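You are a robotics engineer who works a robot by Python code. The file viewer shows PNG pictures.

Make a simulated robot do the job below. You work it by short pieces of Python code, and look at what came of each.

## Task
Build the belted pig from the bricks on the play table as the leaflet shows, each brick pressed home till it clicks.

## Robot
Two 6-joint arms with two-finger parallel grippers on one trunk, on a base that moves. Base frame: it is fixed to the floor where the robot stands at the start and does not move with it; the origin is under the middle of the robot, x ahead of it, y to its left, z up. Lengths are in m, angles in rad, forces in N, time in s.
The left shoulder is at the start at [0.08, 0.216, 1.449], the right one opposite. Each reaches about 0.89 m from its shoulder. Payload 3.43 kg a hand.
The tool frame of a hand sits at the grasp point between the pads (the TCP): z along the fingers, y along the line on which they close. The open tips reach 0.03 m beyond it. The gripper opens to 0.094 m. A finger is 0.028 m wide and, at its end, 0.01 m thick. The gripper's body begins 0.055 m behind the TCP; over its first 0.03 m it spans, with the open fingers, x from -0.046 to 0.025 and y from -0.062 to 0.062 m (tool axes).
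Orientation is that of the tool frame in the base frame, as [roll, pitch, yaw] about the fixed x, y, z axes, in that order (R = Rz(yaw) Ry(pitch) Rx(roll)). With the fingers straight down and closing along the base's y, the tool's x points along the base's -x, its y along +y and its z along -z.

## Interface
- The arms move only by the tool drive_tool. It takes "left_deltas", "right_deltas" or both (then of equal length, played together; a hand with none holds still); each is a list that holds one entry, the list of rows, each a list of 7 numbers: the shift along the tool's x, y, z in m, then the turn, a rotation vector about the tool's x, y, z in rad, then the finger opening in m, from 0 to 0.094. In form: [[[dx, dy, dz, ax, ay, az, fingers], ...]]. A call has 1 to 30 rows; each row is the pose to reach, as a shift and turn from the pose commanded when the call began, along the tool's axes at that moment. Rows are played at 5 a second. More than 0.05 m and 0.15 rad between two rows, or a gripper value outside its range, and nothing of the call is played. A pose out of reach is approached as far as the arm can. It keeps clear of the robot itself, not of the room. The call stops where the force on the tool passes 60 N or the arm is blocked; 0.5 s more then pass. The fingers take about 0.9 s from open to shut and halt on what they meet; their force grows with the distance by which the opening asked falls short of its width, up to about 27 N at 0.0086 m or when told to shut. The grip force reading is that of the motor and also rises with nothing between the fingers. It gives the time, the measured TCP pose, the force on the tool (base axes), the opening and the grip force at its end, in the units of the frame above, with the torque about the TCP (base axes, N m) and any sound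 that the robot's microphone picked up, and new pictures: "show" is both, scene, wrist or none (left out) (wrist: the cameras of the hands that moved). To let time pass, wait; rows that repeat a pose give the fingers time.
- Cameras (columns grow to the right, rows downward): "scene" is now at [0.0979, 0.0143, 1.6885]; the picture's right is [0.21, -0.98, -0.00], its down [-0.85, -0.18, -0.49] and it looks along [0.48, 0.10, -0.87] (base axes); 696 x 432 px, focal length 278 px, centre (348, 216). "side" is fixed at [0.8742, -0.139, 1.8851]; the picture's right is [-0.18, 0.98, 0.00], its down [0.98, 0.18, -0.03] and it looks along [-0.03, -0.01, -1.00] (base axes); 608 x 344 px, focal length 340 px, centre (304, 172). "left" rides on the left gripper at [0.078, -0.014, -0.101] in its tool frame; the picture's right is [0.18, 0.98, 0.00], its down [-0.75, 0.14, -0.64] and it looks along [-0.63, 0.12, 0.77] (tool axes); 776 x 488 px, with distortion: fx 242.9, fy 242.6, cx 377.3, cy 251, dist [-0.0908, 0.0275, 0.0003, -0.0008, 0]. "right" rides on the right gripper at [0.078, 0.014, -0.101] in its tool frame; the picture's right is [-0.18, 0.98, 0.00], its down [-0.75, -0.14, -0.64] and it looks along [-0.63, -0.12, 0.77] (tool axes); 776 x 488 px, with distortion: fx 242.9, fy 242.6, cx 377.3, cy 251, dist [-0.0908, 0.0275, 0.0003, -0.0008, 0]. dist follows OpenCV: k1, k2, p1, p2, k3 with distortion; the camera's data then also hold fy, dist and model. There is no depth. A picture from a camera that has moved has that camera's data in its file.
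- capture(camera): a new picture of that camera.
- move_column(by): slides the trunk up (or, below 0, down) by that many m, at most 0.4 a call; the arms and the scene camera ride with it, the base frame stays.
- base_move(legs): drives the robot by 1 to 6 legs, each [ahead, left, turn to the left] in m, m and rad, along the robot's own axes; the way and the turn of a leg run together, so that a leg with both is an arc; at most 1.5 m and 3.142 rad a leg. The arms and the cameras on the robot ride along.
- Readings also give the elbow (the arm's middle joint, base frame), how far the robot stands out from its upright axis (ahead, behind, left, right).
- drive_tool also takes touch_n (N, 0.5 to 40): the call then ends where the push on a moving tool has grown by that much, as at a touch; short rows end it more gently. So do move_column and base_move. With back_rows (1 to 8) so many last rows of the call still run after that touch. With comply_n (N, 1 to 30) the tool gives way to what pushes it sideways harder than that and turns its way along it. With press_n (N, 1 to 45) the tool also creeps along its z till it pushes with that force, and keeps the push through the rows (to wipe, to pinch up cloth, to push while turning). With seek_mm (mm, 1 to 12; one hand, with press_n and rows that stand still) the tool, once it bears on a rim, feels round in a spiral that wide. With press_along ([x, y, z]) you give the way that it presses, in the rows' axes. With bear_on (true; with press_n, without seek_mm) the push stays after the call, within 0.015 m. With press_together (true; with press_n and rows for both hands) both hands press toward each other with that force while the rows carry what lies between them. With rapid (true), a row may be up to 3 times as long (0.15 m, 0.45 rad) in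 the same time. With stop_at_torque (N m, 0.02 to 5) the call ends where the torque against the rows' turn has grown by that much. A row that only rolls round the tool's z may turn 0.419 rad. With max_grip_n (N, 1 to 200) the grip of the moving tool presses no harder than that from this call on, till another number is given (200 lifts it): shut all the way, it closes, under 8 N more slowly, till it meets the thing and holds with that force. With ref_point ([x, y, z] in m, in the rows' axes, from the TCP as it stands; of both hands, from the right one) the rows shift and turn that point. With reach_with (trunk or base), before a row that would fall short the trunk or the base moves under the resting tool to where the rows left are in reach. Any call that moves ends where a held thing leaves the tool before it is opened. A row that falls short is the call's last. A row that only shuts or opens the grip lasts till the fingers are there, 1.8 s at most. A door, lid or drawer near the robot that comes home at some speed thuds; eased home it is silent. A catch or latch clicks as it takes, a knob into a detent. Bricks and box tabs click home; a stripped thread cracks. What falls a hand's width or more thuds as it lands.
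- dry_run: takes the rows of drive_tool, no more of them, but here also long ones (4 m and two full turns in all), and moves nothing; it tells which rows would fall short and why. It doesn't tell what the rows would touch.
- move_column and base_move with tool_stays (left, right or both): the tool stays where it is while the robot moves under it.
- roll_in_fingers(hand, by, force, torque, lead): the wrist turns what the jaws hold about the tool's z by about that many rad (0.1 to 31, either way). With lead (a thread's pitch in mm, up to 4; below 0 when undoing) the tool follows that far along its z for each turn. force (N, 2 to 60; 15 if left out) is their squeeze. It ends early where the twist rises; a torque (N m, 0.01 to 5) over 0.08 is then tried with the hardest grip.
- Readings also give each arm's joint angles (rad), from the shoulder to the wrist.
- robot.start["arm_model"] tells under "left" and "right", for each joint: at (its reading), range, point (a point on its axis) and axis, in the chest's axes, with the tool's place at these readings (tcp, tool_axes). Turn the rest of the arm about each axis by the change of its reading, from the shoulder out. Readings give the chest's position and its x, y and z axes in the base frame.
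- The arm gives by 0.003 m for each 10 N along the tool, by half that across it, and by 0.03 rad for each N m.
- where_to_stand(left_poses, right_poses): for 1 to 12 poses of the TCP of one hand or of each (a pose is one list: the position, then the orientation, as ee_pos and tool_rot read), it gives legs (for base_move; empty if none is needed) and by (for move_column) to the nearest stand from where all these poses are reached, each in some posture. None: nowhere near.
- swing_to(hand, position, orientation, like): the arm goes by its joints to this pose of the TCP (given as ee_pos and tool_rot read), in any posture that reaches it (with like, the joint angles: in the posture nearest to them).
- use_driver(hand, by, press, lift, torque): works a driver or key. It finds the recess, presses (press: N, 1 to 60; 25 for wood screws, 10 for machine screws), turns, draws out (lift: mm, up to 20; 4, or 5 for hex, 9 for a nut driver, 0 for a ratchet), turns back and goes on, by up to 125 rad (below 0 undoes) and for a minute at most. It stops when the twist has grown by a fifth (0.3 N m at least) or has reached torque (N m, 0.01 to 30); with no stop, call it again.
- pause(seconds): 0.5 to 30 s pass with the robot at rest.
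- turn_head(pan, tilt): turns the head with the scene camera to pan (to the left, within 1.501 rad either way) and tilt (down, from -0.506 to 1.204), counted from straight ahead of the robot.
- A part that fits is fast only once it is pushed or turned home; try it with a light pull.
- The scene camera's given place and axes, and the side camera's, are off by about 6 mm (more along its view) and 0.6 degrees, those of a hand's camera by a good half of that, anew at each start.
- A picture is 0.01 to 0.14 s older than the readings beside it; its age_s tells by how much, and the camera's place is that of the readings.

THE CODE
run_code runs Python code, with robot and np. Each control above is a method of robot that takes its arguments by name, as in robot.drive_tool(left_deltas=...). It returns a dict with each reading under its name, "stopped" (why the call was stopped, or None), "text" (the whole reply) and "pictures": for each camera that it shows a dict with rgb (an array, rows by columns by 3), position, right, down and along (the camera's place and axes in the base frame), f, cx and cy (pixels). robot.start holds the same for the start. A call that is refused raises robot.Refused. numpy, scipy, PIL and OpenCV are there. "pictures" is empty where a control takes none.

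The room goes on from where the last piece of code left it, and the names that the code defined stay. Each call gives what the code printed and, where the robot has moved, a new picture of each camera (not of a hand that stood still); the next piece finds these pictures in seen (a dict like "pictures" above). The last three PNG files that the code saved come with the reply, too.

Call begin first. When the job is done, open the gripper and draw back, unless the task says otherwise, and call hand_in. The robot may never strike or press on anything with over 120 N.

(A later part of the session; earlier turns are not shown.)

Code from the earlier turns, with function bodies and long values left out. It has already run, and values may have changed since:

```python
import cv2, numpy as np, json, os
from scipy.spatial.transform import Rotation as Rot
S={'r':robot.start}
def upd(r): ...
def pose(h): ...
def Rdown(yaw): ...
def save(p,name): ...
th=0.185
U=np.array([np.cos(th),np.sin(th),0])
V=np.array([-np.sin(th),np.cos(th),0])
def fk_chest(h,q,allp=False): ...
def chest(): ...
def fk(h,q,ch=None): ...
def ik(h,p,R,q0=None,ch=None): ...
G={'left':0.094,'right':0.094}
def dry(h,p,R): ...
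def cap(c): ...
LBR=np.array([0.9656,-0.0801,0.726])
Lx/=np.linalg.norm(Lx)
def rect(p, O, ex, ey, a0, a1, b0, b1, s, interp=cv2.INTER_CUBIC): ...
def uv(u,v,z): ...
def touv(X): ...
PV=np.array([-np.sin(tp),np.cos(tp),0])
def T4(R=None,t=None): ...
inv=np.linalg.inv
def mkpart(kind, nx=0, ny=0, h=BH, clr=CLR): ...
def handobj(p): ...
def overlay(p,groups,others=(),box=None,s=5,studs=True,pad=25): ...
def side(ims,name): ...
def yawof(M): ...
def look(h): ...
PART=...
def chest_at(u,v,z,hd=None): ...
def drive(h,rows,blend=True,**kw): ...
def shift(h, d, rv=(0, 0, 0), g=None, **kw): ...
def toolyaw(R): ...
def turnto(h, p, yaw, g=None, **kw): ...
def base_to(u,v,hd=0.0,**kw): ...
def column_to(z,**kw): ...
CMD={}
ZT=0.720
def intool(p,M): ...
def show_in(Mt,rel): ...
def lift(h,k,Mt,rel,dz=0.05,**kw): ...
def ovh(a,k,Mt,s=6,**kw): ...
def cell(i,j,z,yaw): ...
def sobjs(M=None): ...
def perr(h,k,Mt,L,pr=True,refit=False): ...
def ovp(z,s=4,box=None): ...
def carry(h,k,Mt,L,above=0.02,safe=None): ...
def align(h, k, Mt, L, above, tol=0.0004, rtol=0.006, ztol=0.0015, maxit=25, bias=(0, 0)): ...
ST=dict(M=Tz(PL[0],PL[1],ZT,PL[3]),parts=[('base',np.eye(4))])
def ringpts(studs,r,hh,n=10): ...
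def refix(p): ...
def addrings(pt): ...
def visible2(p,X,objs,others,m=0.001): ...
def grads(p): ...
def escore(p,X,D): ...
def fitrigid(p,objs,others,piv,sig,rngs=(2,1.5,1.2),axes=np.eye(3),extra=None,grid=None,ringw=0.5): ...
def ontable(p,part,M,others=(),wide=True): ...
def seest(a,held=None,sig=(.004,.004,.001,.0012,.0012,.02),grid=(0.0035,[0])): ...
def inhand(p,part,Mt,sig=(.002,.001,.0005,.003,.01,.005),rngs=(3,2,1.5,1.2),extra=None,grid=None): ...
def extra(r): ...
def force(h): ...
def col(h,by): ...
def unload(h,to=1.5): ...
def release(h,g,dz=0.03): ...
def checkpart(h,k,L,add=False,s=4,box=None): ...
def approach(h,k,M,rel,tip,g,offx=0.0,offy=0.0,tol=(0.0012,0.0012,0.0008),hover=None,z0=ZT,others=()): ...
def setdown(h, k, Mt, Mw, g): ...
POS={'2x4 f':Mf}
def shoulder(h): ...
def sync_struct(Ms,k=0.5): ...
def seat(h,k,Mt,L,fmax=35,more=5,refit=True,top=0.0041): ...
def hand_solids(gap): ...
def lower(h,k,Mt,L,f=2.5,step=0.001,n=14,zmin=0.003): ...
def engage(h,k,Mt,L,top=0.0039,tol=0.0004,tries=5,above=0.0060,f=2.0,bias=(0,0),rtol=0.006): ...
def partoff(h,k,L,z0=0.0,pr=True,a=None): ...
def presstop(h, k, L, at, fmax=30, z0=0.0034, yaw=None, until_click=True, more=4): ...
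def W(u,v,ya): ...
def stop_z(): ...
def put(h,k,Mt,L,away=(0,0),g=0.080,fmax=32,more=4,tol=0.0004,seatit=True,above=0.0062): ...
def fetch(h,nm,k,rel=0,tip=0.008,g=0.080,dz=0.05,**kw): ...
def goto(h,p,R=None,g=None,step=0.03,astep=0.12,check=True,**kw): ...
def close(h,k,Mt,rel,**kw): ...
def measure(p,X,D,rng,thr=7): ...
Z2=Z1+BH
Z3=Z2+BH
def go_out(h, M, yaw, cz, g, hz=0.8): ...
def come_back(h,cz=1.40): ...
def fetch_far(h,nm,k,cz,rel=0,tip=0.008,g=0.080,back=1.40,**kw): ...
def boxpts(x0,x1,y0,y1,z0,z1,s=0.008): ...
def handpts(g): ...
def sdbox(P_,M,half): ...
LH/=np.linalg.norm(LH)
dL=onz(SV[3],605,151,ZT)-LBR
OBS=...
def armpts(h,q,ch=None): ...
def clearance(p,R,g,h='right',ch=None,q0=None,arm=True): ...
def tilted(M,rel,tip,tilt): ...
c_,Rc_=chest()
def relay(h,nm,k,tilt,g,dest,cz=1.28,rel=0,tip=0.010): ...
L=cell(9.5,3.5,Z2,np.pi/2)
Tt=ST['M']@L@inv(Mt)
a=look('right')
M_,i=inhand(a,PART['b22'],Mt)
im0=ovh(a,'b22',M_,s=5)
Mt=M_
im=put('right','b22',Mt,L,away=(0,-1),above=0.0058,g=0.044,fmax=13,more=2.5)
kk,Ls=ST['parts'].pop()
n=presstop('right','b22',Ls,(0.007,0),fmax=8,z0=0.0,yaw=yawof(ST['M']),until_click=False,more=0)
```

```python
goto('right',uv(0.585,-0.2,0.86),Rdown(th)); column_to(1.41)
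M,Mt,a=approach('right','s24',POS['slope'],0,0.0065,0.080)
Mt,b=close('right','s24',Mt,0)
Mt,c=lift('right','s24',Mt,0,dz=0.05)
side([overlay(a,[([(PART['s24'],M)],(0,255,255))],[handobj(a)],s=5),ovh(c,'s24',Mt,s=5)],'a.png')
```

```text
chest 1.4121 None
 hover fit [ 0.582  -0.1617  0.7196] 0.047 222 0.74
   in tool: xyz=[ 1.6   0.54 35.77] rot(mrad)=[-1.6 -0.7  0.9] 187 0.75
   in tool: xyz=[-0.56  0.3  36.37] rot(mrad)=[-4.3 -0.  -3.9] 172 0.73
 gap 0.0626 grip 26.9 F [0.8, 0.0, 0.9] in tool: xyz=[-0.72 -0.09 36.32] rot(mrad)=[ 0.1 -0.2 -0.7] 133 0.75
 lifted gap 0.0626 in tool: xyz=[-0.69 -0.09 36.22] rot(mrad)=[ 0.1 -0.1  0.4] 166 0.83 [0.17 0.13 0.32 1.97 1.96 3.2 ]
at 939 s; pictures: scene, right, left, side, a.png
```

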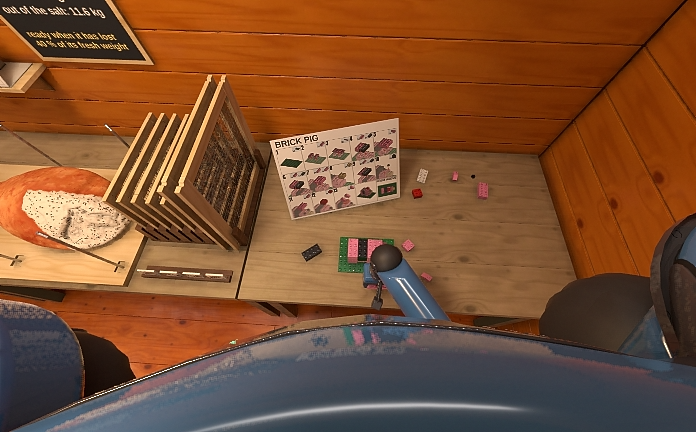

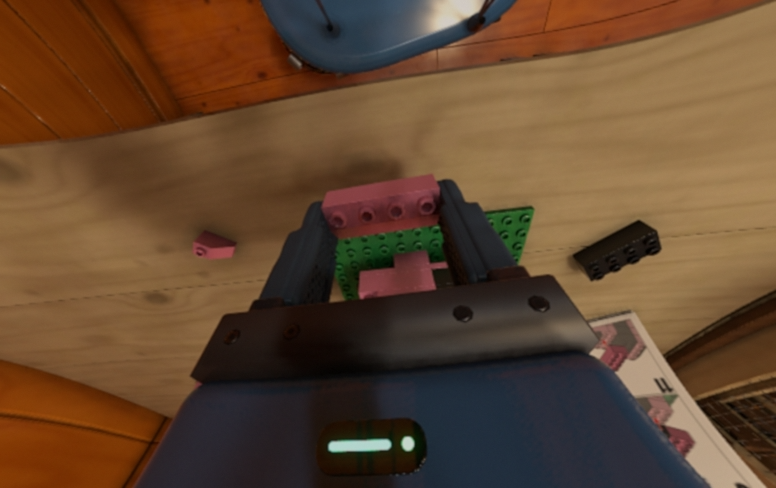

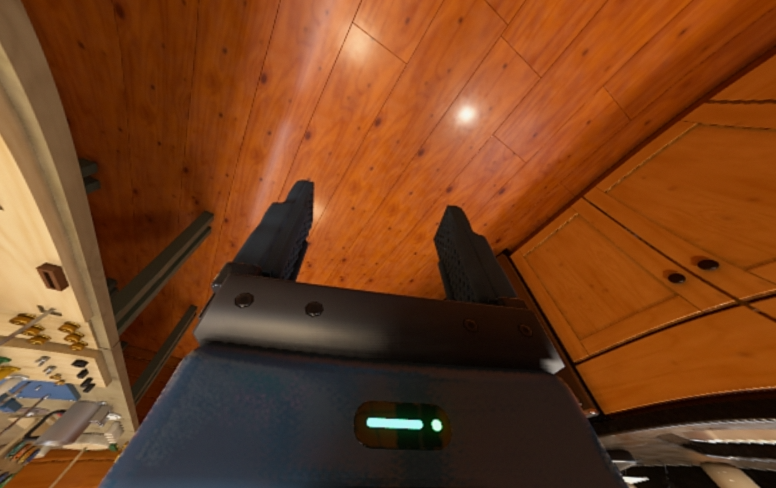

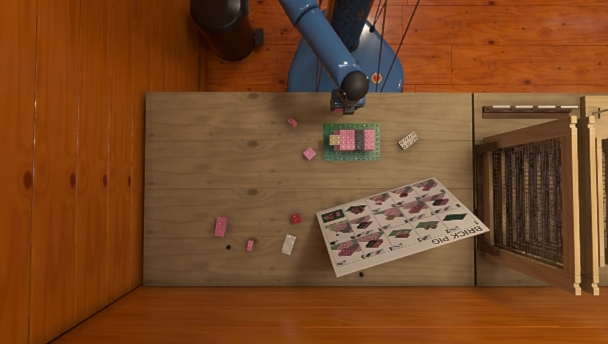

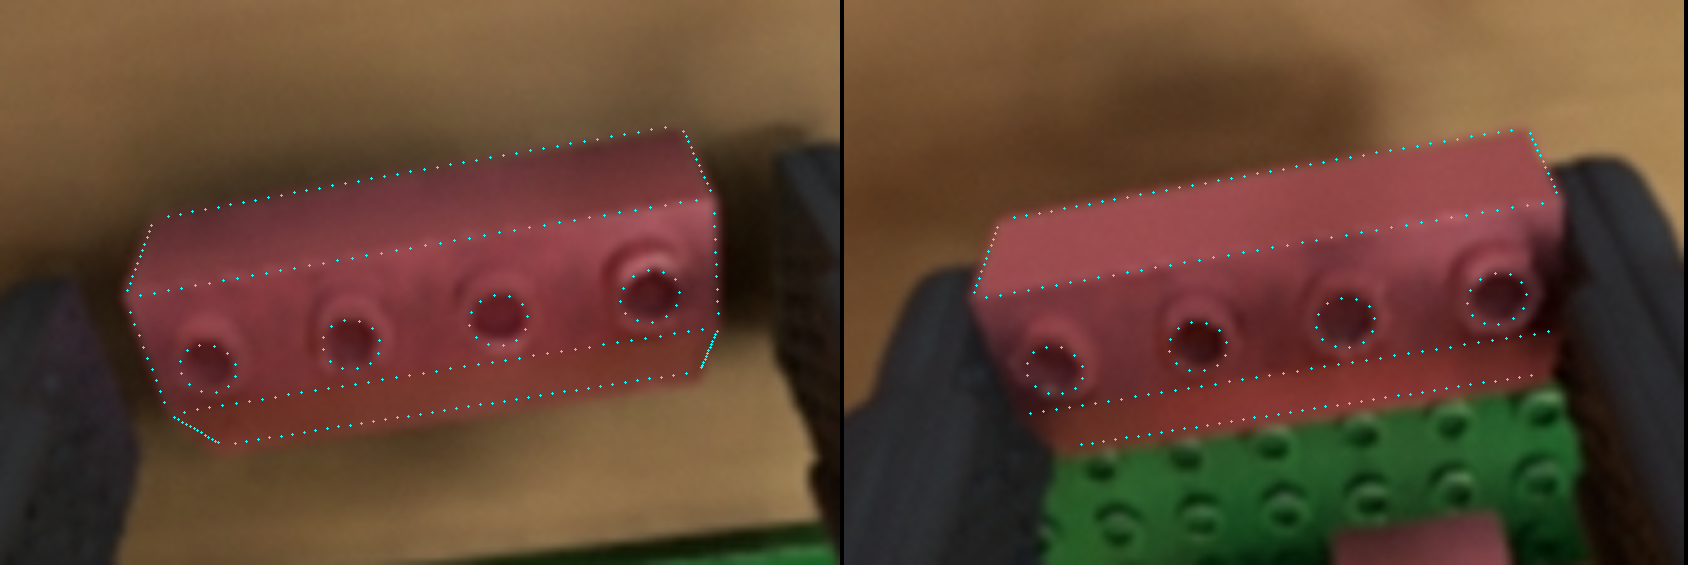

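```python
best=None
for LIP in (0.0055,0.0064,0.007,0.0077,0.0085):
    pt=addrings(mkpart('slope',2,4)); M_,i=inhand(c,pt,Mt); print(LIP,show_in(M_,0),i['n'],round(i['inl'],2),round(i['rms'],3))
    if best is None or i['rms']<best[0]: best=(i['rms'],LIP,M_)
LIP=best[1]; Mt=best[2]; PART['s24']=addrings(mkpart('slope',2,4)); PART['s21']=addrings(mkpart('slope',2,1))
L=cell(2.5,3.5,Z3,np.pi/2); im=put('right','s24',Mt,L,above=0.0058); save(im,'a.png')
```

```text
0.0055 in tool: xyz=[-0.65 -0.09 35.96] rot(mrad)=[ 0.1 -0.5  1.2] 199 0.7 0.256
0.0064 in tool: xyz=[-0.65 -0.09 35.94] rot(mrad)=[-0.  -0.6  1.6] 201 0.89 0.203
0.007 in tool: xyz=[-0.68 -0.09 36.25] rot(mrad)=[-0.   0.1  1.4] 205 0.86 0.159
0.0077 in tool: xyz=[-0.68 -0.09 36.47] rot(mrad)=[0.1 0.4 0.5] 206 0.83 0.356
0.0085 in tool: xyz=[-0.68 -0.09 36.36] rot(mrad)=[0.1 0.2 0.6] 204 0.69 0.314
  off(mm, part axes)=[-2.06 -0.31 16.64] rot(mrad)=[1.1 2.  2. ] n=790 inl=0.75 sd=[0.1  0.05 0.18] F=[0.4, -0.3, -0.2]
  off(mm, part axes)=[-0.23  0.07  8.76] rot(mrad)=[ 0.8  2.1 -0.5] n=757 inl=0.73 sd=[0.1  0.05 0.18] F=[0.4, 0.4, -0.1]
  off(mm, part axes)=[0.1  0.09 5.52] rot(mrad)=[-0.3  2.5  0.4] n=725 inl=0.74 sd=[0.1  0.05 0.19] F=[0.3, 0.3, 1.3]
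  off(mm, part axes)=[0.21 0.05 4.32] rot(mrad)=[-0.5  3.6  0.1] n=729 inl=0.75 sd=[0.1  0.05 0.18] F=[-1.0, 0.2, -0.1]
  off(mm, part axes)=[ 0.45 -0.05  3.78] rot(mrad)=[-0.5  3.5  0.3] n=721 inl=0.74 sd=[0.1  0.05 0.19] F=[-0.3, 0.0, 0.3]
  off(mm, part axes)=[0.53 0.15 3.05] rot(mrad)=[0.4 3.1 4.8] n=711 inl=0.77 sd=[0.1  0.05 0.18] F=[-0.4, -0.2, 1.6]
  off(mm, part axes)=[0.54 0.15 2.79] rot(mrad)=[-0.2  3.1  5. ] n=715 inl=0.77 sd=[0.1  0.05 0.18] F=[-0.2, -0.3, 2.5]
  F [-0.37 -0.76  3.3 ] M [0.01, 0.0, 0.07]
     F [-0.87 -1.57  7.91]     F [-1.12 -1.29 12.57]     F [-1.36 -2.8  16.77]     F [-2.04 -2.01 19.38]   heard: click
     F [-1.55 -0.91 17.2 ]  off(mm, part axes)=[ 0.37  0.1  -0.19] rot(mrad)=[-2.7  0.8  4.7] n=642 inl=0.80 sd=[0.1  0.05 0.18] F=[-1.6, -0.5, 17.4]
   in tool: xyz=[-0.47 -0.1  35.94] r
     F [-2.37 -1.89 21.51]
  unloaded [0.62 0.23 0.43]
  placed off(mm) [ 0.49  0.1  -0.59] rot [-0.6 -0.5  1.6] 213 0.97 sd [0.12 0.24 0.41] | plate moved [-0.8 -1.1 -0.1] -4.0 874 0.78
at 963 s; pictures: scene, right, left, side, a.png
```

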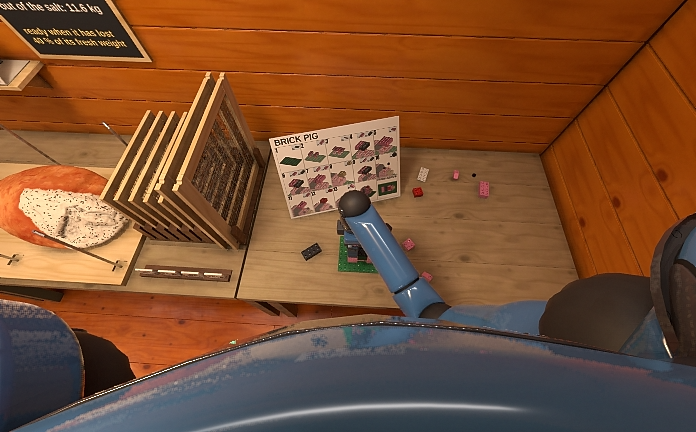

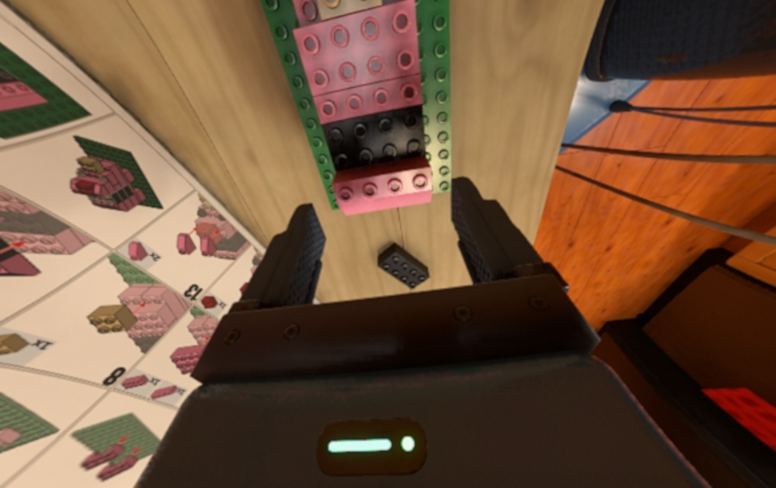

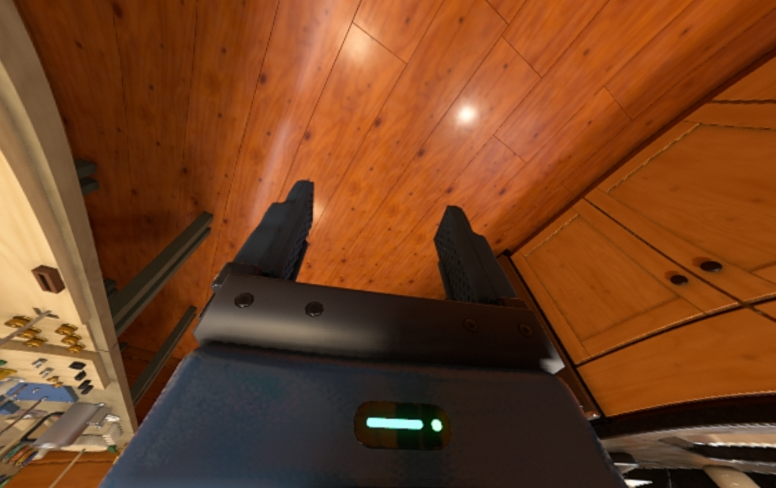

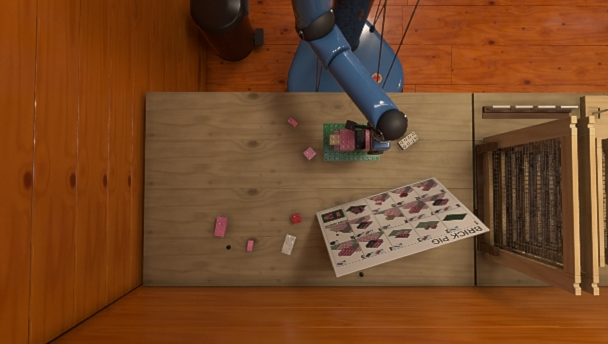

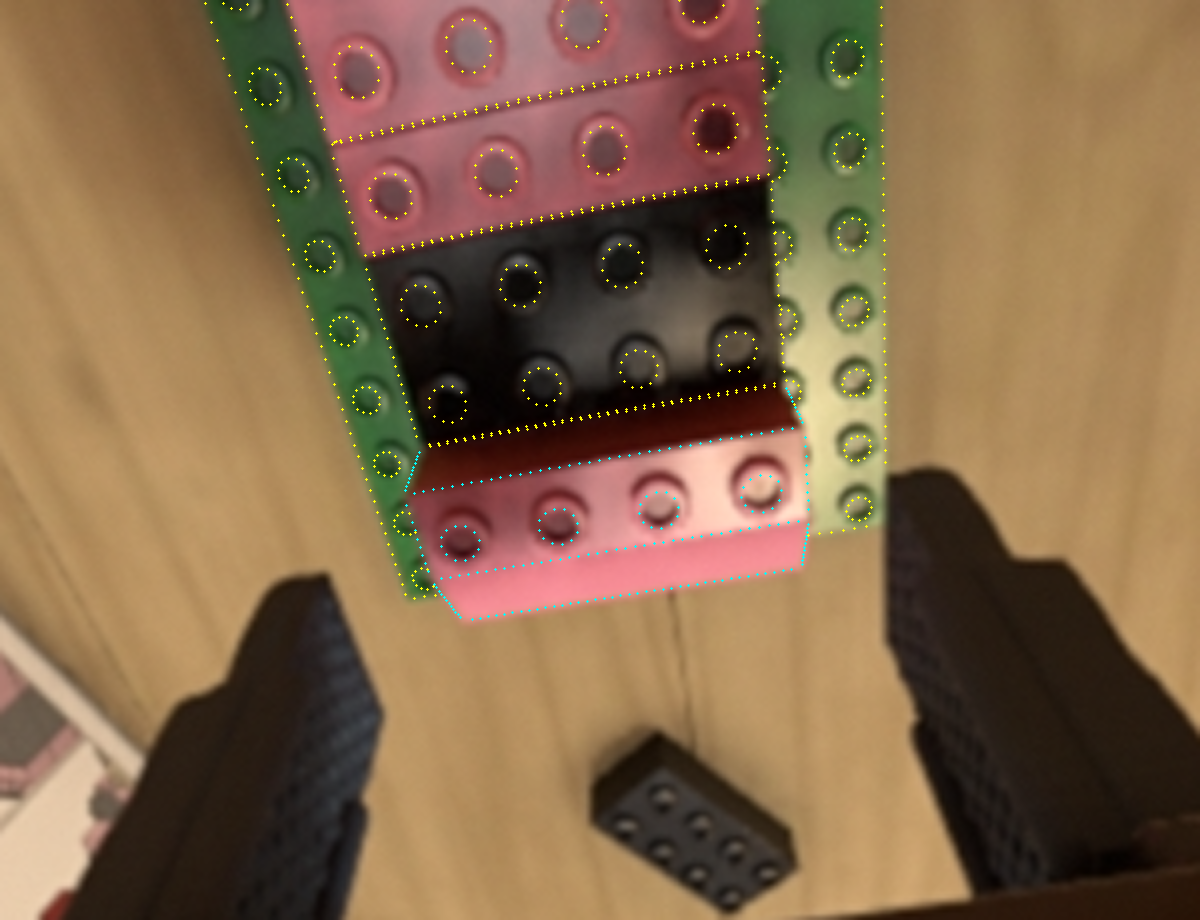

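```python
POS['blk c']=W(0.6869,0.0611,0.651)
column_to(1.40)
Mt,c=fetch('right','blk c','b24',offx=-0.001)
L=cell(4.5,3.5,Z3,np.pi/2); im=put('right','b24',Mt,L,away=(0,-1),above=0.0058); save(im,'a.png')
```

```text
chest 1.3998 None
 hover fit [0.6874 0.0594 0.72  ] 0.645 214 0.97
   in tool: xyz=[-2.95  1.73 38.77] rot(mrad)=[ 2.8 -1.4  0.4] 172 0.91
   in tool: xyz=[-1.54  0.2  37.59] rot(mrad)=[ 3.3 -1.2 -0.1] 177 0.95
 gap 0.0623 grip 26.7 F [-0.5, 0.0, 0.8] in tool: xyz=[-1.47 -0.12 37.63] rot(mrad)=[ 0.2 -1.3 -0.8] 140 0.91
 lifted gap 0.0623 in tool: xyz=[-1.5  -0.13 37.69] rot(mrad)=[ 0.2 -1.6 -1. ] 149 0.93 [0.19 0.23 0.3  1.96 1.96 3.02]
  off(mm, part axes)=[-4.14 -0.59 36.18] rot(mrad)=[ 0.2 -4.8  4.2] n=943 inl=0.76 sd=[0.1  0.07 0.21] F=[0.0, -0.2, -0.1]
  off(mm, part axes)=[-2.81 -0.29  7.14] rot(mrad)=[ 1.5 -3.1  1.6] n=843 inl=0.84 sd=[0.07 0.05 0.13] F=[-0.4, -0.1, -0.6]
  off(mm, part axes)=[ 0.48 -0.4   7.01] rot(mrad)=[ 1.5 -3.3  1.2] n=900 inl=0.80 sd=[0.08 0.06 0.13] F=[0.7, -0.3, -0.1]
  off(mm, part axes)=[-0.12 -0.06  5.75] rot(mrad)=[ 1.7 -3.9  1.8] n=909 inl=0.78 sd=[0.07 0.05 0.13] F=[-0.9, 0.0, -0.4]
  off(mm, part axes)=[-0.01 -0.24  4.56] rot(mrad)=[ 1.9 -3.8  1.8] n=894 inl=0.80 sd=[0.08 0.06 0.13] F=[-0.6, -0.3, 0.0]
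  off(mm, part axes)=[-0.05 -0.05  3.42] rot(mrad)=[ 1.4 -2.2  2.7] n=905 inl=0.77 sd=[0.08 0.06 0.13] F=[-0.3, 0.2, -0.3]
  off(mm, part axes)=[-0.04 -0.09  3.06] rot(mrad)=[ 0.6 -1.6  2.3] n=890 inl=0.78 sd=[0.07 0.05 0.13] F=[-0.6, -1.4, 2.3]
  F [ 0.33 -0.84  2.64] M [-0.02, 0.04, -0.02]
     F [-0.36 -1.17  5.45]     F [-0.09 -1.56 10.45]     F [-0.63 -2.6  14.76]     F [-0.92 -2.74 16.45]   heard: click
     F [-1.   -2.36 16.27]  off(mm, part axes)=[ 0.38  0.05 -0.22] rot(mrad)=[-2.1 -2.4  3.3] n=838 inl=0.82 sd=[0.07 0.05 0.12] F=[-1.0, -3.2, 16.2]
   in tool: xyz=[-1.9   0.06 37.38] r
     F [-1.56 -3.4  20.18]
  unloaded [-0.42 -0.29  0.53]
  placed off(mm) [-0.43  0.05  1.34] rot [-0.7 -7.   0.6] 216 0.64 sd [0.17 0.31 0.47] | plate moved [-0.4  0.1 -0.3] -1.6 1183 0.76
at 997 s; pictures: scene, right, left, side, a.png
```

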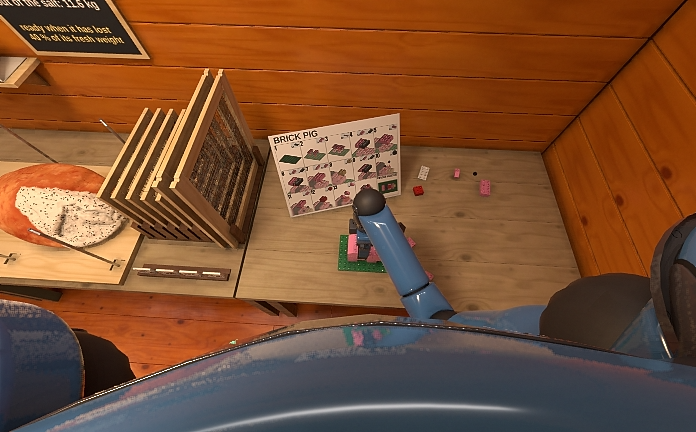

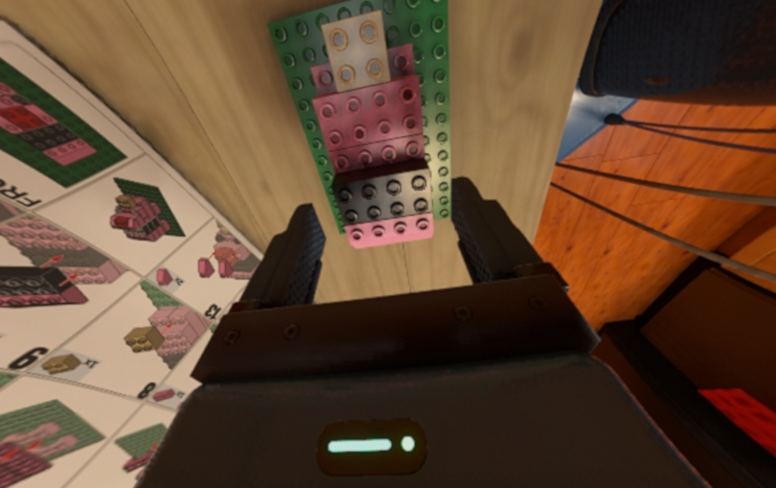

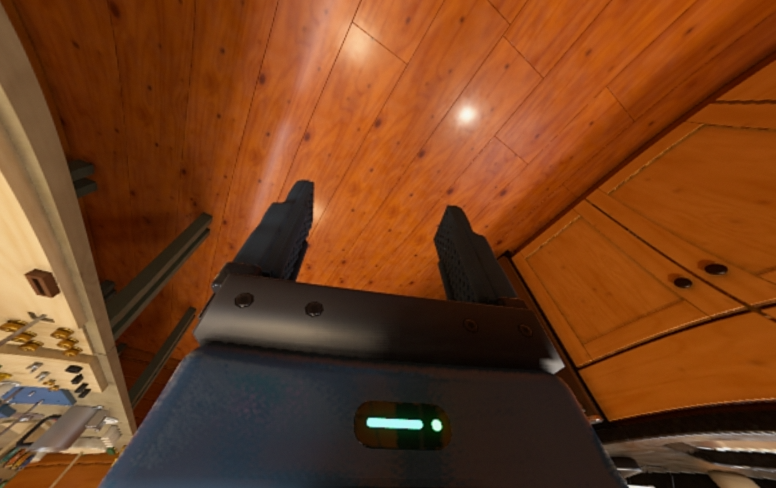

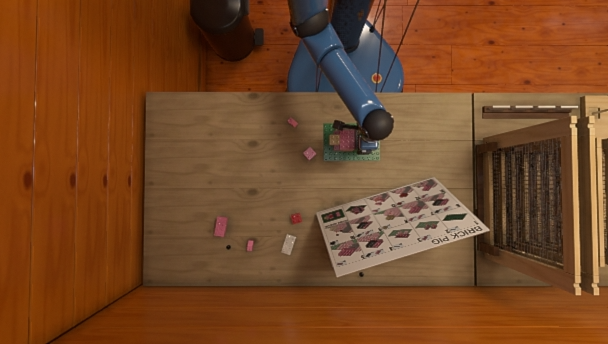

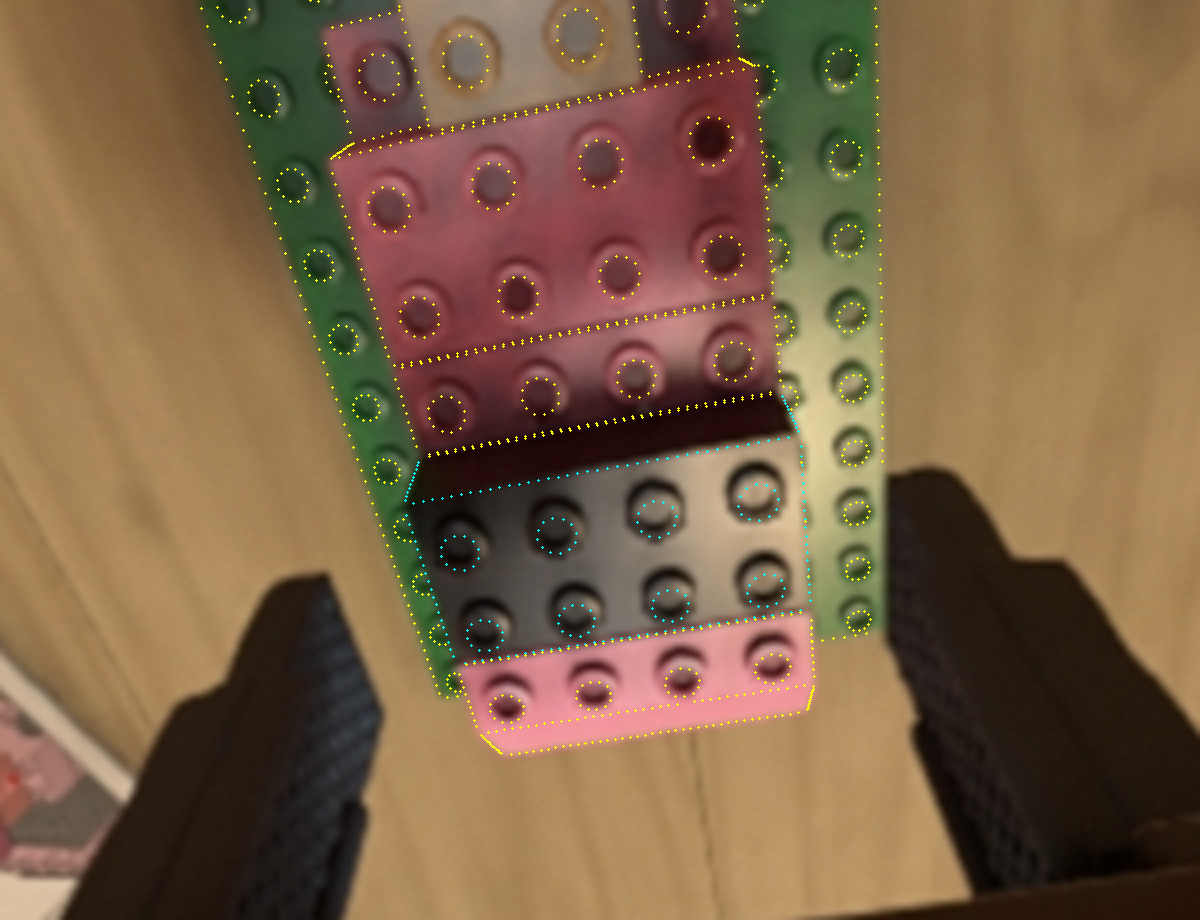

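```python
shift('right',[0,0,0.02]); turnto('right',uv(0.72,-0.40,0.90),th,g=0.03)
cam=cap('scene')['position']; print(touv(cam))
ph=uv(0.72,-0.22,1.30)
zt=V.copy(); d=cam-(ph-0.09*zt); d-=zt*(d@zt); d/=np.linalg.norm(d)
RA=np.array([np.cross(d,zt),d,zt]).T; RB=np.array([d,np.cross(zt,d),zt]).T
cands={}
for nm,R in (('A',RA),('A2',RA@np.diag([-1,-1,1])),('B',RB),('B2',RB@np.diag([-1,-1,1]))):
    sols=[ik('right',ph,R,q0=q0) for q0 in ([0,.6,0,1.8,1.2,-1.4,0],[0,.6,0,1.8,-1.2,-1.4,0],[0,.6,0,1.8,1.5,-1.4,-2],[0,.6,0,1.8,1.5,-1.4,2],[0,.6,0,1.8,-1.5,-1.4,2],[0,.6,0,1.8,-1.5,-1.4,-2])]
    q,e=min(sols,key=lambda s:round(s[1],3)); cands[nm]=R; print(nm,q,round(e,4))
print(S['r']['right_joint angles'])
```

```text
[ 0.367  -0.0908  1.6305]
A [ 0.518   0.3123  0.      2.2226  1.8682 -1.7716  0.1759] 0.0
A2 [ 0.5181  0.312   0.      2.2227  1.8683 -1.7717 -2.9658] 0.0
B [ 0.518   0.3121  0.      2.2225  1.8682 -1.7717  1.7465] 0.0
B2 [ 0.5181  0.3122  0.      2.2228  1.8683 -1.7716 -1.3948] 0.0
[0.45, 0.007, 0.0, 1.913, -0.003, -1.923, -0.286]
at 1001 s; pictures: scene, right, side
```

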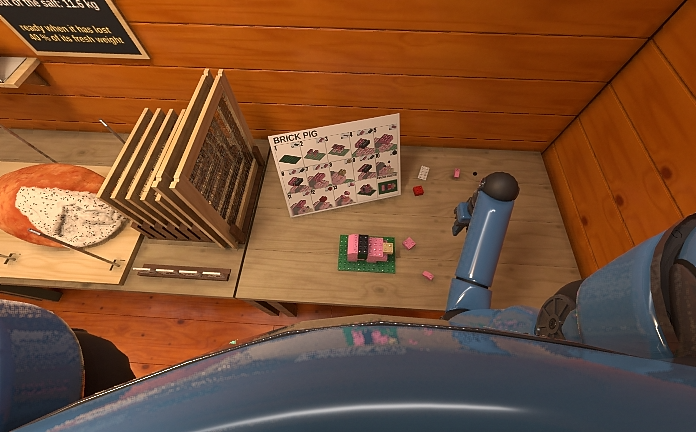

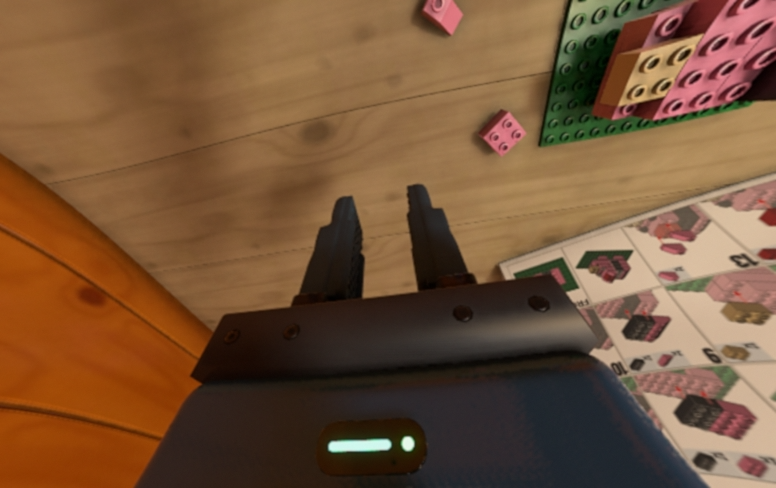

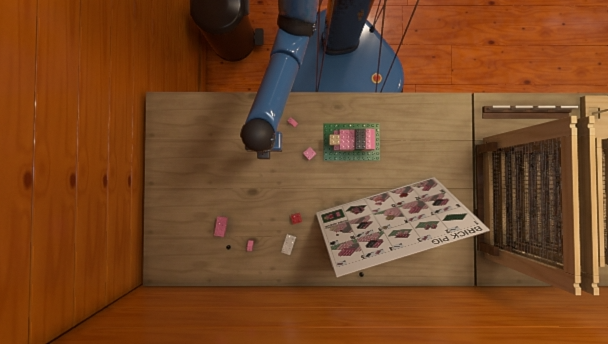

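```python
def follow(h,Ts,g=None,**kw):
    g=G[h] if g is None else g
    for k in range(0,len(Ts),28):
        Ci=inv(CMD[h]); rows=[]
        for T_ in Ts[k:k+28]:
            D=Ci@T_; rows.append(list(D[:3,3])+list(Rot.from_matrix(D[:3,:3]).as_rotvec())+[g])
        r=drive(h,rows,**kw)
        if r['stopped']: print('stopped',r['stopped']); return r
    e=np.linalg.norm(pose(h)[0]-Ts[-1][:3,3])
    if e>0.008: raise RuntimeError(f'fell short {e}')
    return r
def jpath(h,q1,dq=0.07):
    q0=np.array(S['r'][h+'_joint angles']); n=int(np.ceil(np.abs(q1-q0).sum()/1.6/dq))+1
    return [T4(*fk(h,q0+(q1-q0)*(i+1)/n)[::-1]) for i in range(n)]
qhome=np.array(S['r']['right_joint angles'])
qA,_=ik('right',ph,cands['A'],q0=[0.5,.3,0,2.2,1.8,-1.7,0]); Ts=jpath('right',qA); print(len(Ts),[touv(t[:3,3]) for t in Ts[::8]])
follow('right',Ts); upd(robot.turn_head(pan=-0.6,tilt=0.7))
def handpic(ax):
    p=cap('scene'); t,R=pose('right'); im=rect(p,t,R[:,2],R[:,ax],-0.28,0.05,-0.12,0.12,4000)
    for k in range(0,im.shape[0],80): im[k,::5]=255
    for k in range(0,im.shape[1],80): im[::5,k]=255
    im[480,::2]=(0,255,255); im[::2,1120]=(0,255,255); return im
save(handpic(0),'a.png')
goto('right',ph,cands['B2']); save(handpic(1),'b.png')
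```

```text
30 [array([ 0.73  , -0.3914,  0.9076]), array([ 0.7931, -0.3217,  0.9922]), array([ 0.8088, -0.262 ,  1.1104]), array([ 0.7689, -0.226 ,  1.2334])]
at 1012 s; pictures: scene, right, side, a.png, b.png
```

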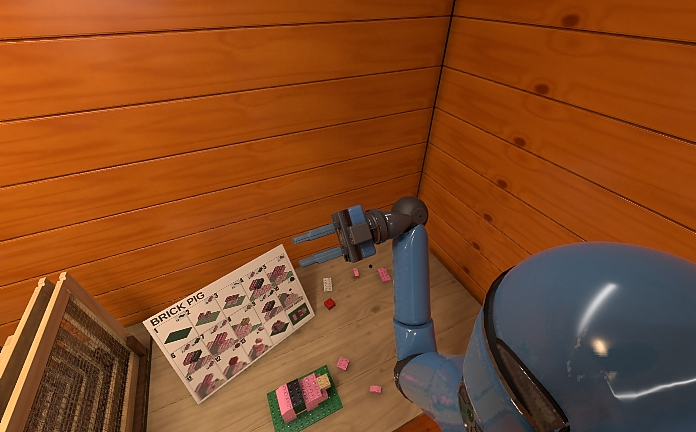

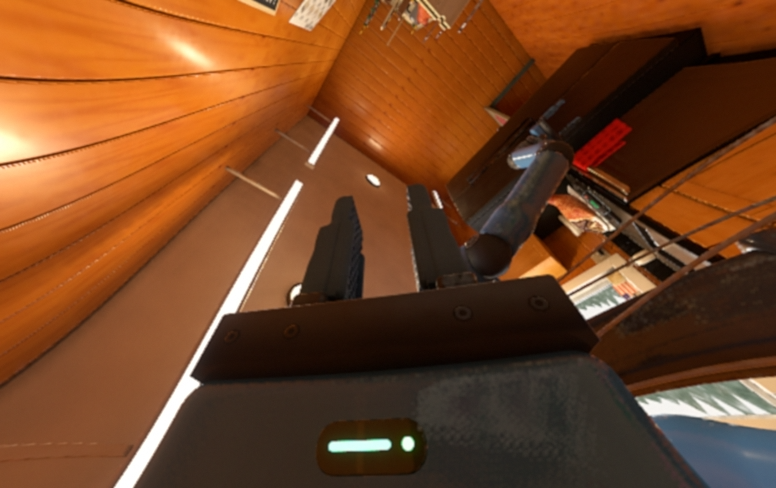

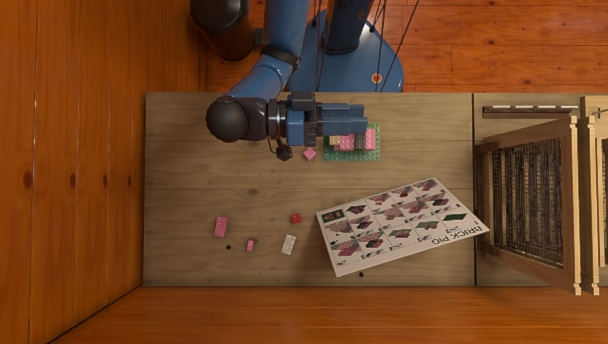

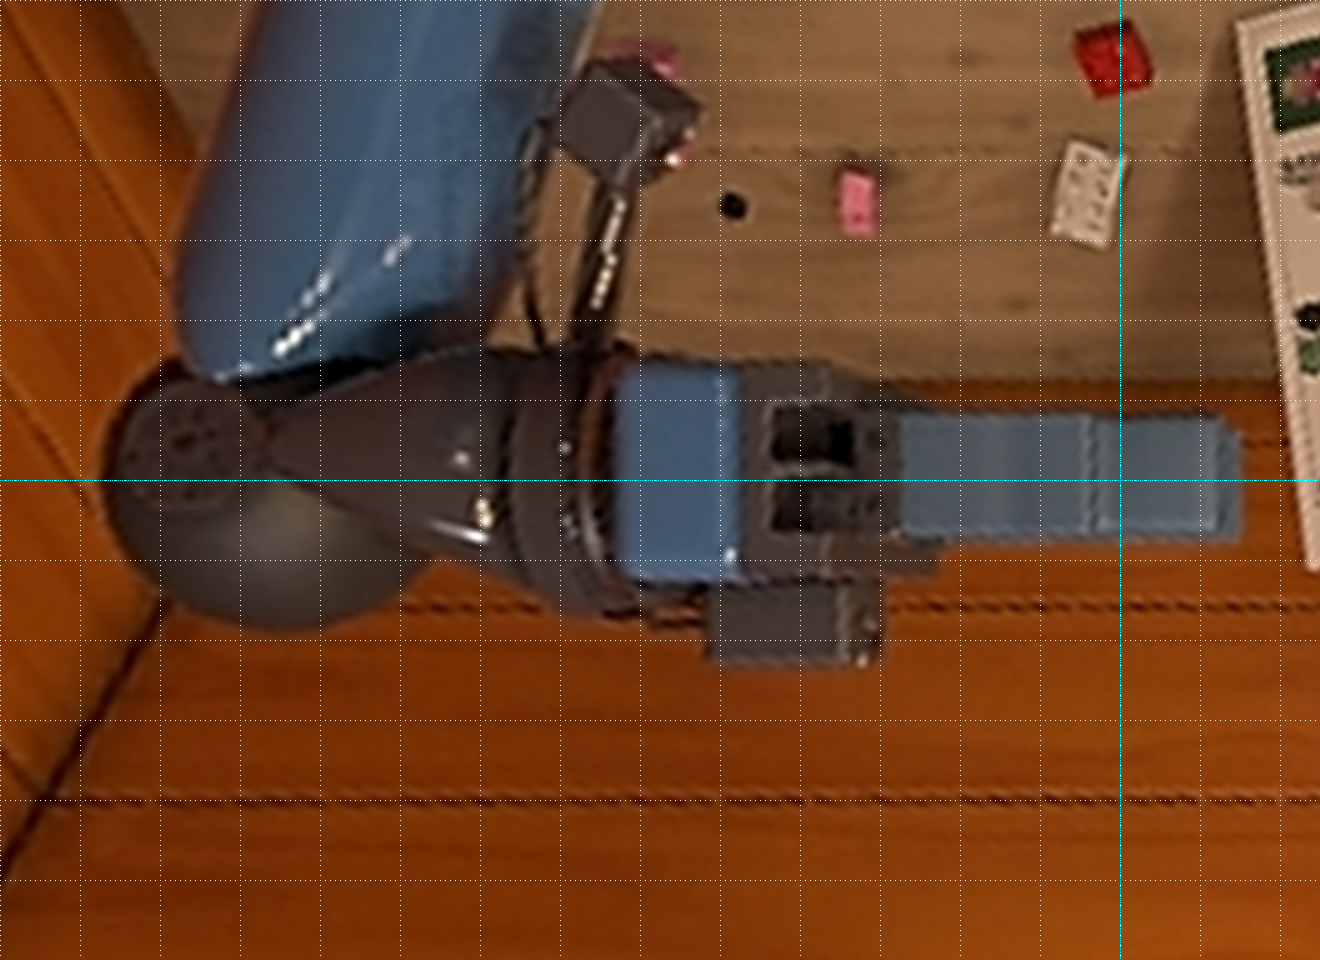

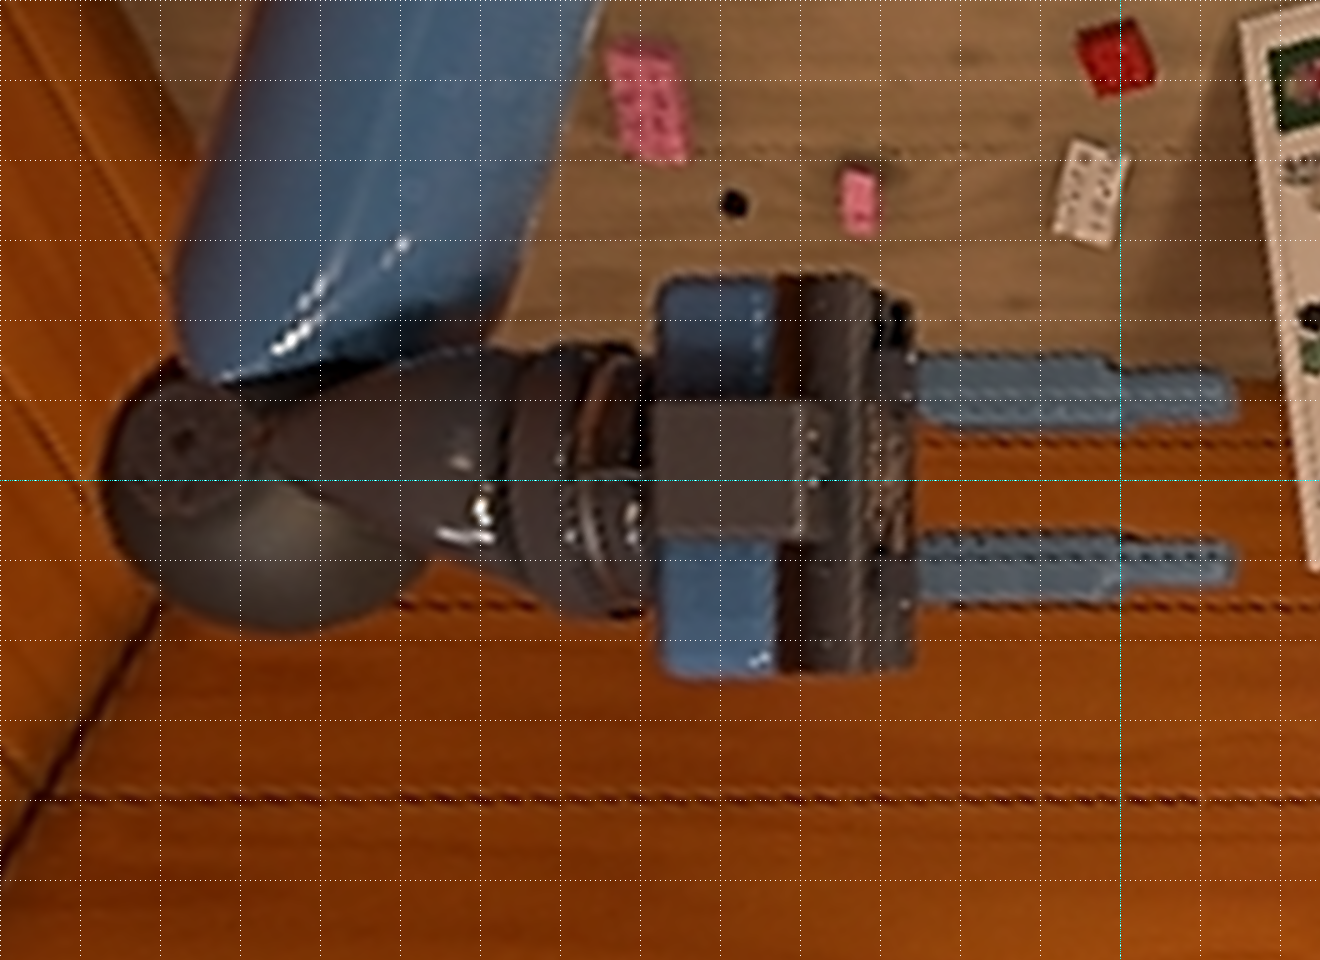

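```python
goto('right',ph,cands['A']); follow('right',jpath('right',qhome)); goto('right',uv(0.72,-0.40,0.90),Rdown(th)); upd(robot.turn_head(pan=-0.1,tilt=1.1))
def cylpts(r,z0,z1): return np.array([[r*np.cos(a),r*np.sin(a),z] for a in np.arange(20)*np.pi/10 for z in np.linspace(z0,z1,9)])
_HP={}
def handpts(g):
    if g not in _HP:
        w=max(0.050,g/2+0.016)
        _HP[g]=dict(fingers=np.vstack([boxpts(-.014,.014,-g/2-.01,g/2+.01,0.003,0.03),boxpts(-.014,.014,-g/2-.016,g/2+.016,-.055,0.003)]),
        body=np.vstack([boxpts(-.025,.025,-w,w,-.124,-.053),boxpts(-.047,-.025,-.018,.018,-.105,-.058),cylpts(.035,-.2,-.124)]),cam=np.vstack([boxpts(.068,.108,-.01,.04,-.143,-.098),boxpts(.03,.075,-.005,.03,-.15,-.12)]))
    return _HP[g]
def armpts(h,q,ch=None):
    c,Rc=ch or chest(); _,_,pts=fk_chest(h,q,True); pts=[c+Rc@x for x in pts]; t=np.linspace(0,1,25)[:,None]
    return dict(wrist=(pts[5][None],0.046),fore=(pts[3]+(pts[5]-pts[3])*t,0.043),elbow=(pts[3][None],0.058),upper=(pts[1]+(pts[3]-pts[1])*t,0.06))
BRc=LBR+dL; BRc[2]=ZT
OBS['fin']=(T4(np.array([Lx,LH,[0,0,1]]).T,BRc-Lx*0.0745+LH*0.135+[0,0,0.125]),np.array([.003,.05,.125]))
EB=uv(1.1395,-0.0992,ZT)
def eyepose(E,tilt,az,flip,hc=0.0008):
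    d=np.cos(az)*V+np.sin(az)*U; zt=np.sin(tilt)*d-np.cos(tilt)*np.array([0,0,1.]); xt=-np.cos(tilt)*d-np.sin(tilt)*np.array([0,0,1.])
    low=xt.copy()
    if flip: xt=-xt
    R=np.array([xt,np.cross(zt,xt),zt]).T
    return E+[0,0,hc]-0.03*zt-0.014*low,R
res=[]
for bv in (-0.22,-0.14,-0.30):
  for cz in (1.10,1.17,1.24):
    ch=chest_at(0.388,bv,cz,th+0.165)
    for flip in (0,1):
        for tilt in np.radians([45,52,59,66]):
            for az in np.radians([5,12,19,26]):
                p,R=eyepose(EB,tilt,az,flip); cl,q,e=clearance(p,R,0.026,ch=ch,q0=[0,.9,0,.7,0.9,-1.3,-1.5 if not flip else 1.5])
                if e<1e-3 and q[3]>0.25: res.append((cl[0][0],bv,cz,flip,round(np.degrees(tilt)),round(np.degrees(az)),cl[:3],np.round(q,2)))
res.sort(key=lambda r:-r[0])
for r_ in res[:12]: print(r_)
print('not flipped'); 
for r_ in [r for r in res if r[3]==0][:5]: print(r_)
```

```text
(6, -0.22, 1.1, 1, 59, 19, [(6, 'fin', 'body'), (10, 'wall', 'body'), (11, 'foot', 'body')], array([-0.07,  0.73,  0.  ,  0.94,  0.91, -1.16,  1.98]))
(6, -0.22, 1.17, 1, 59, 19, [(6, 'fin', 'body'), (10, 'wall', 'body'), (11, 'foot', 'body')], array([-0.07,  0.78,  0.  ,  0.63,  1.03, -1.01,  1.74]))
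(6, -0.14, 1.1, 1, 59, 19, [(6, 'fin', 'body'), (10, 'wall', 'body'), (11, 'foot', 'body')], array([ 0.07,  0.68,  0.  ,  1.04,  0.95, -1.29,  1.93]))
(6, -0.14, 1.17, 1, 59, 19, [(6, 'fin', 'body'), (10, 'wall', 'body'), (11, 'foot', 'body')], array([ 0.07,  0.71,  0.  ,  0.77,  1.02, -1.16,  1.72]))
(6, -0.3, 1.1, 1, 59, 19, [(6, 'fin', 'body'), (10, 'wall', 'body'), (11, 'foot', 'body')], array([-0.2 ,  0.85,  0.  ,  0.74,  0.9 , -1.  ,  1.98]))
(2, -0.22, 1.1, 1, 59, 12, [(2, 'wall', 'body'), (11, 'foot', 'body'), (11, 'wall', 'cam')], array([-0.05,  0.83,  0.  ,  0.76,  0.98, -1.22,  1.82]))
(2, -0.14, 1.1, 1, 59, 12, [(2, 'wall', 'body'), (11, 'foot', 'body'), (11, 'wall', 'cam')], array([ 0.08,  0.77,  0.  ,  0.87,  1.  , -1.36,  1.79]))
(2, -0.14, 1.17, 1, 59, 12, [(2, 'wall', 'body'), (11, 'foot', 'body'), (11, 'wall', 'cam')], array([ 0.08,  0.85,  0.  ,  0.49,  1.07, -1.21,  1.52]))
(2, -0.3, 1.1, 1, 59, 12, [(2, 'wall', 'body'), (11, 'foot', 'body'), (11, 'wall', 'cam')], array([-0.17,  0.99,  0.  ,  0.45,  1.02, -1.04,  1.75]))
(0, -0.22, 1.1, 0, 52, 12, [(0, 'wall', 'body'), (6, 'fin', 'body'), (6, 'table', 'cam')], array([-0.08,  0.86,  0.  ,  0.77,  0.84, -1.26, -1.23]))
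(0, -0.22, 1.1, 1, 52, 12, [(0, 'wall', 'body'), (6, 'fin', 'body'), (7, 'wall', 'cam')], array([-0.08,  0.86,  0.  ,  0.77,  0.84, -1.26,  1.91]))
(0, -0.22, 1.1, 1, 66, 12, [(0, 'foot', 'body'), (4, 'wall', 'body'), (6, 'table', 'body')], array([-0.03,  0.82,  0.  ,  0.71,  1.13, -1.19,  1.7 ]))
not flipped
(0, -0.22, 1.1, 0, 52, 12, [(0, 'wall', 'body'), (6, 'fin', 'body'), (6, 'table', 'cam')], array([-0.08,  0.86,  0.  ,  0.77,  0.84, -1.26, -1.23]))
(0, -0.14, 1.1, 0, 52, 12, [(0, 'wall', 'body'), (6, 'fin', 'body'), (6, 'table', 'cam')], array([ 0.05,  0.8 ,  0.  ,  0.9 ,  0.86, -1.4 , -1.27]))
(0, -0.14, 1.17, 0, 52, 12, [(0, 'wall', 'body'), (6, 'fin', 'body'), (6, 'table', 'cam')], array([ 0.05,  0.84,  0.  ,  0.59,  0.91, -1.23, -1.48]))
(0, -0.3, 1.1, 0, 52, 12, [(0, 'wall', 'body'), (6, 'fin', 'body'), (6, 'table', 'cam')], array([-0.2 ,  1.04,  0.  ,  0.43,  0.86, -1.06, -1.28]))
(-2, -0.22, 1.1, 0, 45, 12, [(-2, 'wall', 'body'), (-1, 'fin', 'body'), (12, 'board', 'fore')], array([-0.11,  0.91,  0.  ,  0.75,  0.71, -1.3 , -1.16]))
at 1024 s; pictures: scene, right, side
```

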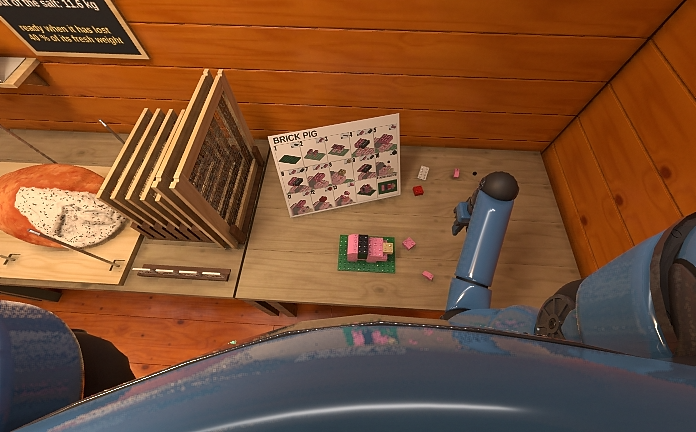

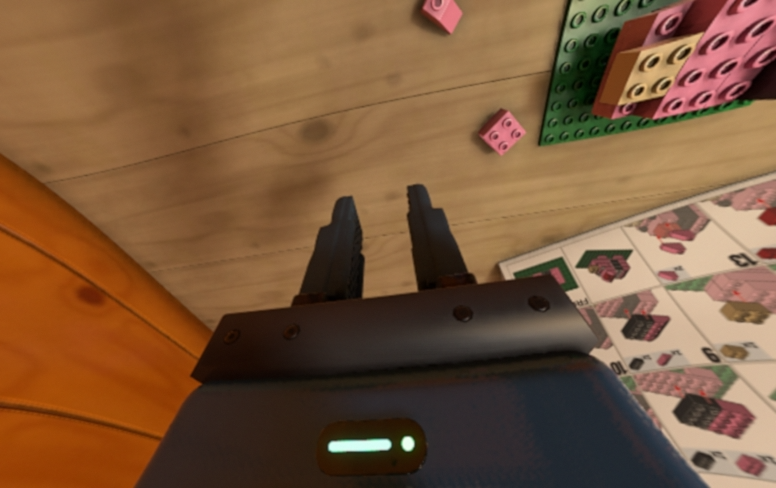

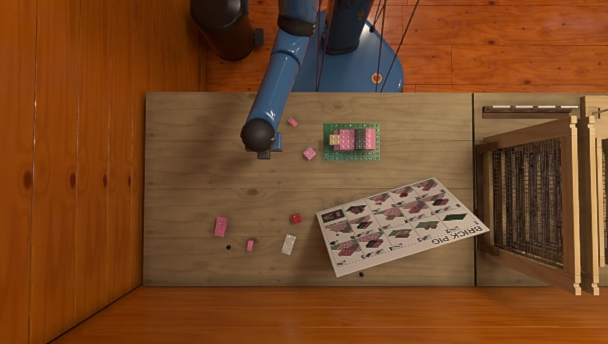

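```python
R=Rdown(th+np.pi/2+0.45)@Rot.from_euler('y',-0.7).as_matrix(); p=uv(0.70,-0.45,0.93); print(ik('right',p,R),touv(R[:,2]))
goto('right',p,Rdown(th+1.2)); goto('right',p,R)
a=look('right'); c_,Rc_=chest()
im=rect(a,c_,Rc_[:,0],np.array([0,0,1.]),-0.35,0.35,-0.7,0.1,1200)
for k in range(0,im.shape[0],120): im[k,::4]=255
for k in range(60,im.shape[1],120): im[::4,k]=255
save(im,'a.png')
```

```text
(array([ 0.7909,  0.1706,  0.    ,  1.5572,  0.4698, -2.0071, -2.4289]), np.float64(0.08460640098204314)) [-0.2802  0.5801 -0.7648]
Traceback (most recent call last):
  File "code68", line 3, in <module>
    goto('right',p,Rdown(th+1.2)); goto('right',p,R)
                                   ~~~~^^^^^^^^^^^^^
  File "code50", line 6, in goto
    if e>2e-3: raise RuntimeError(f'out of reach {touv(p)} e={e:.4f} q={q}')
               ^^^^^^^^^^^^^^^^^^^^^^^^^^^^^^^^^^^^^^^^^^^^^^^^^^^^^^^^^^^^^
RuntimeError: out of reach [ 0.7  -0.45  0.93] e=0.0846 q=[ 0.7909  0.1706  0.      1.5572  0.4698 -2.0071 -2.4289]
at 1026 s; pictures: scene, right, side
```

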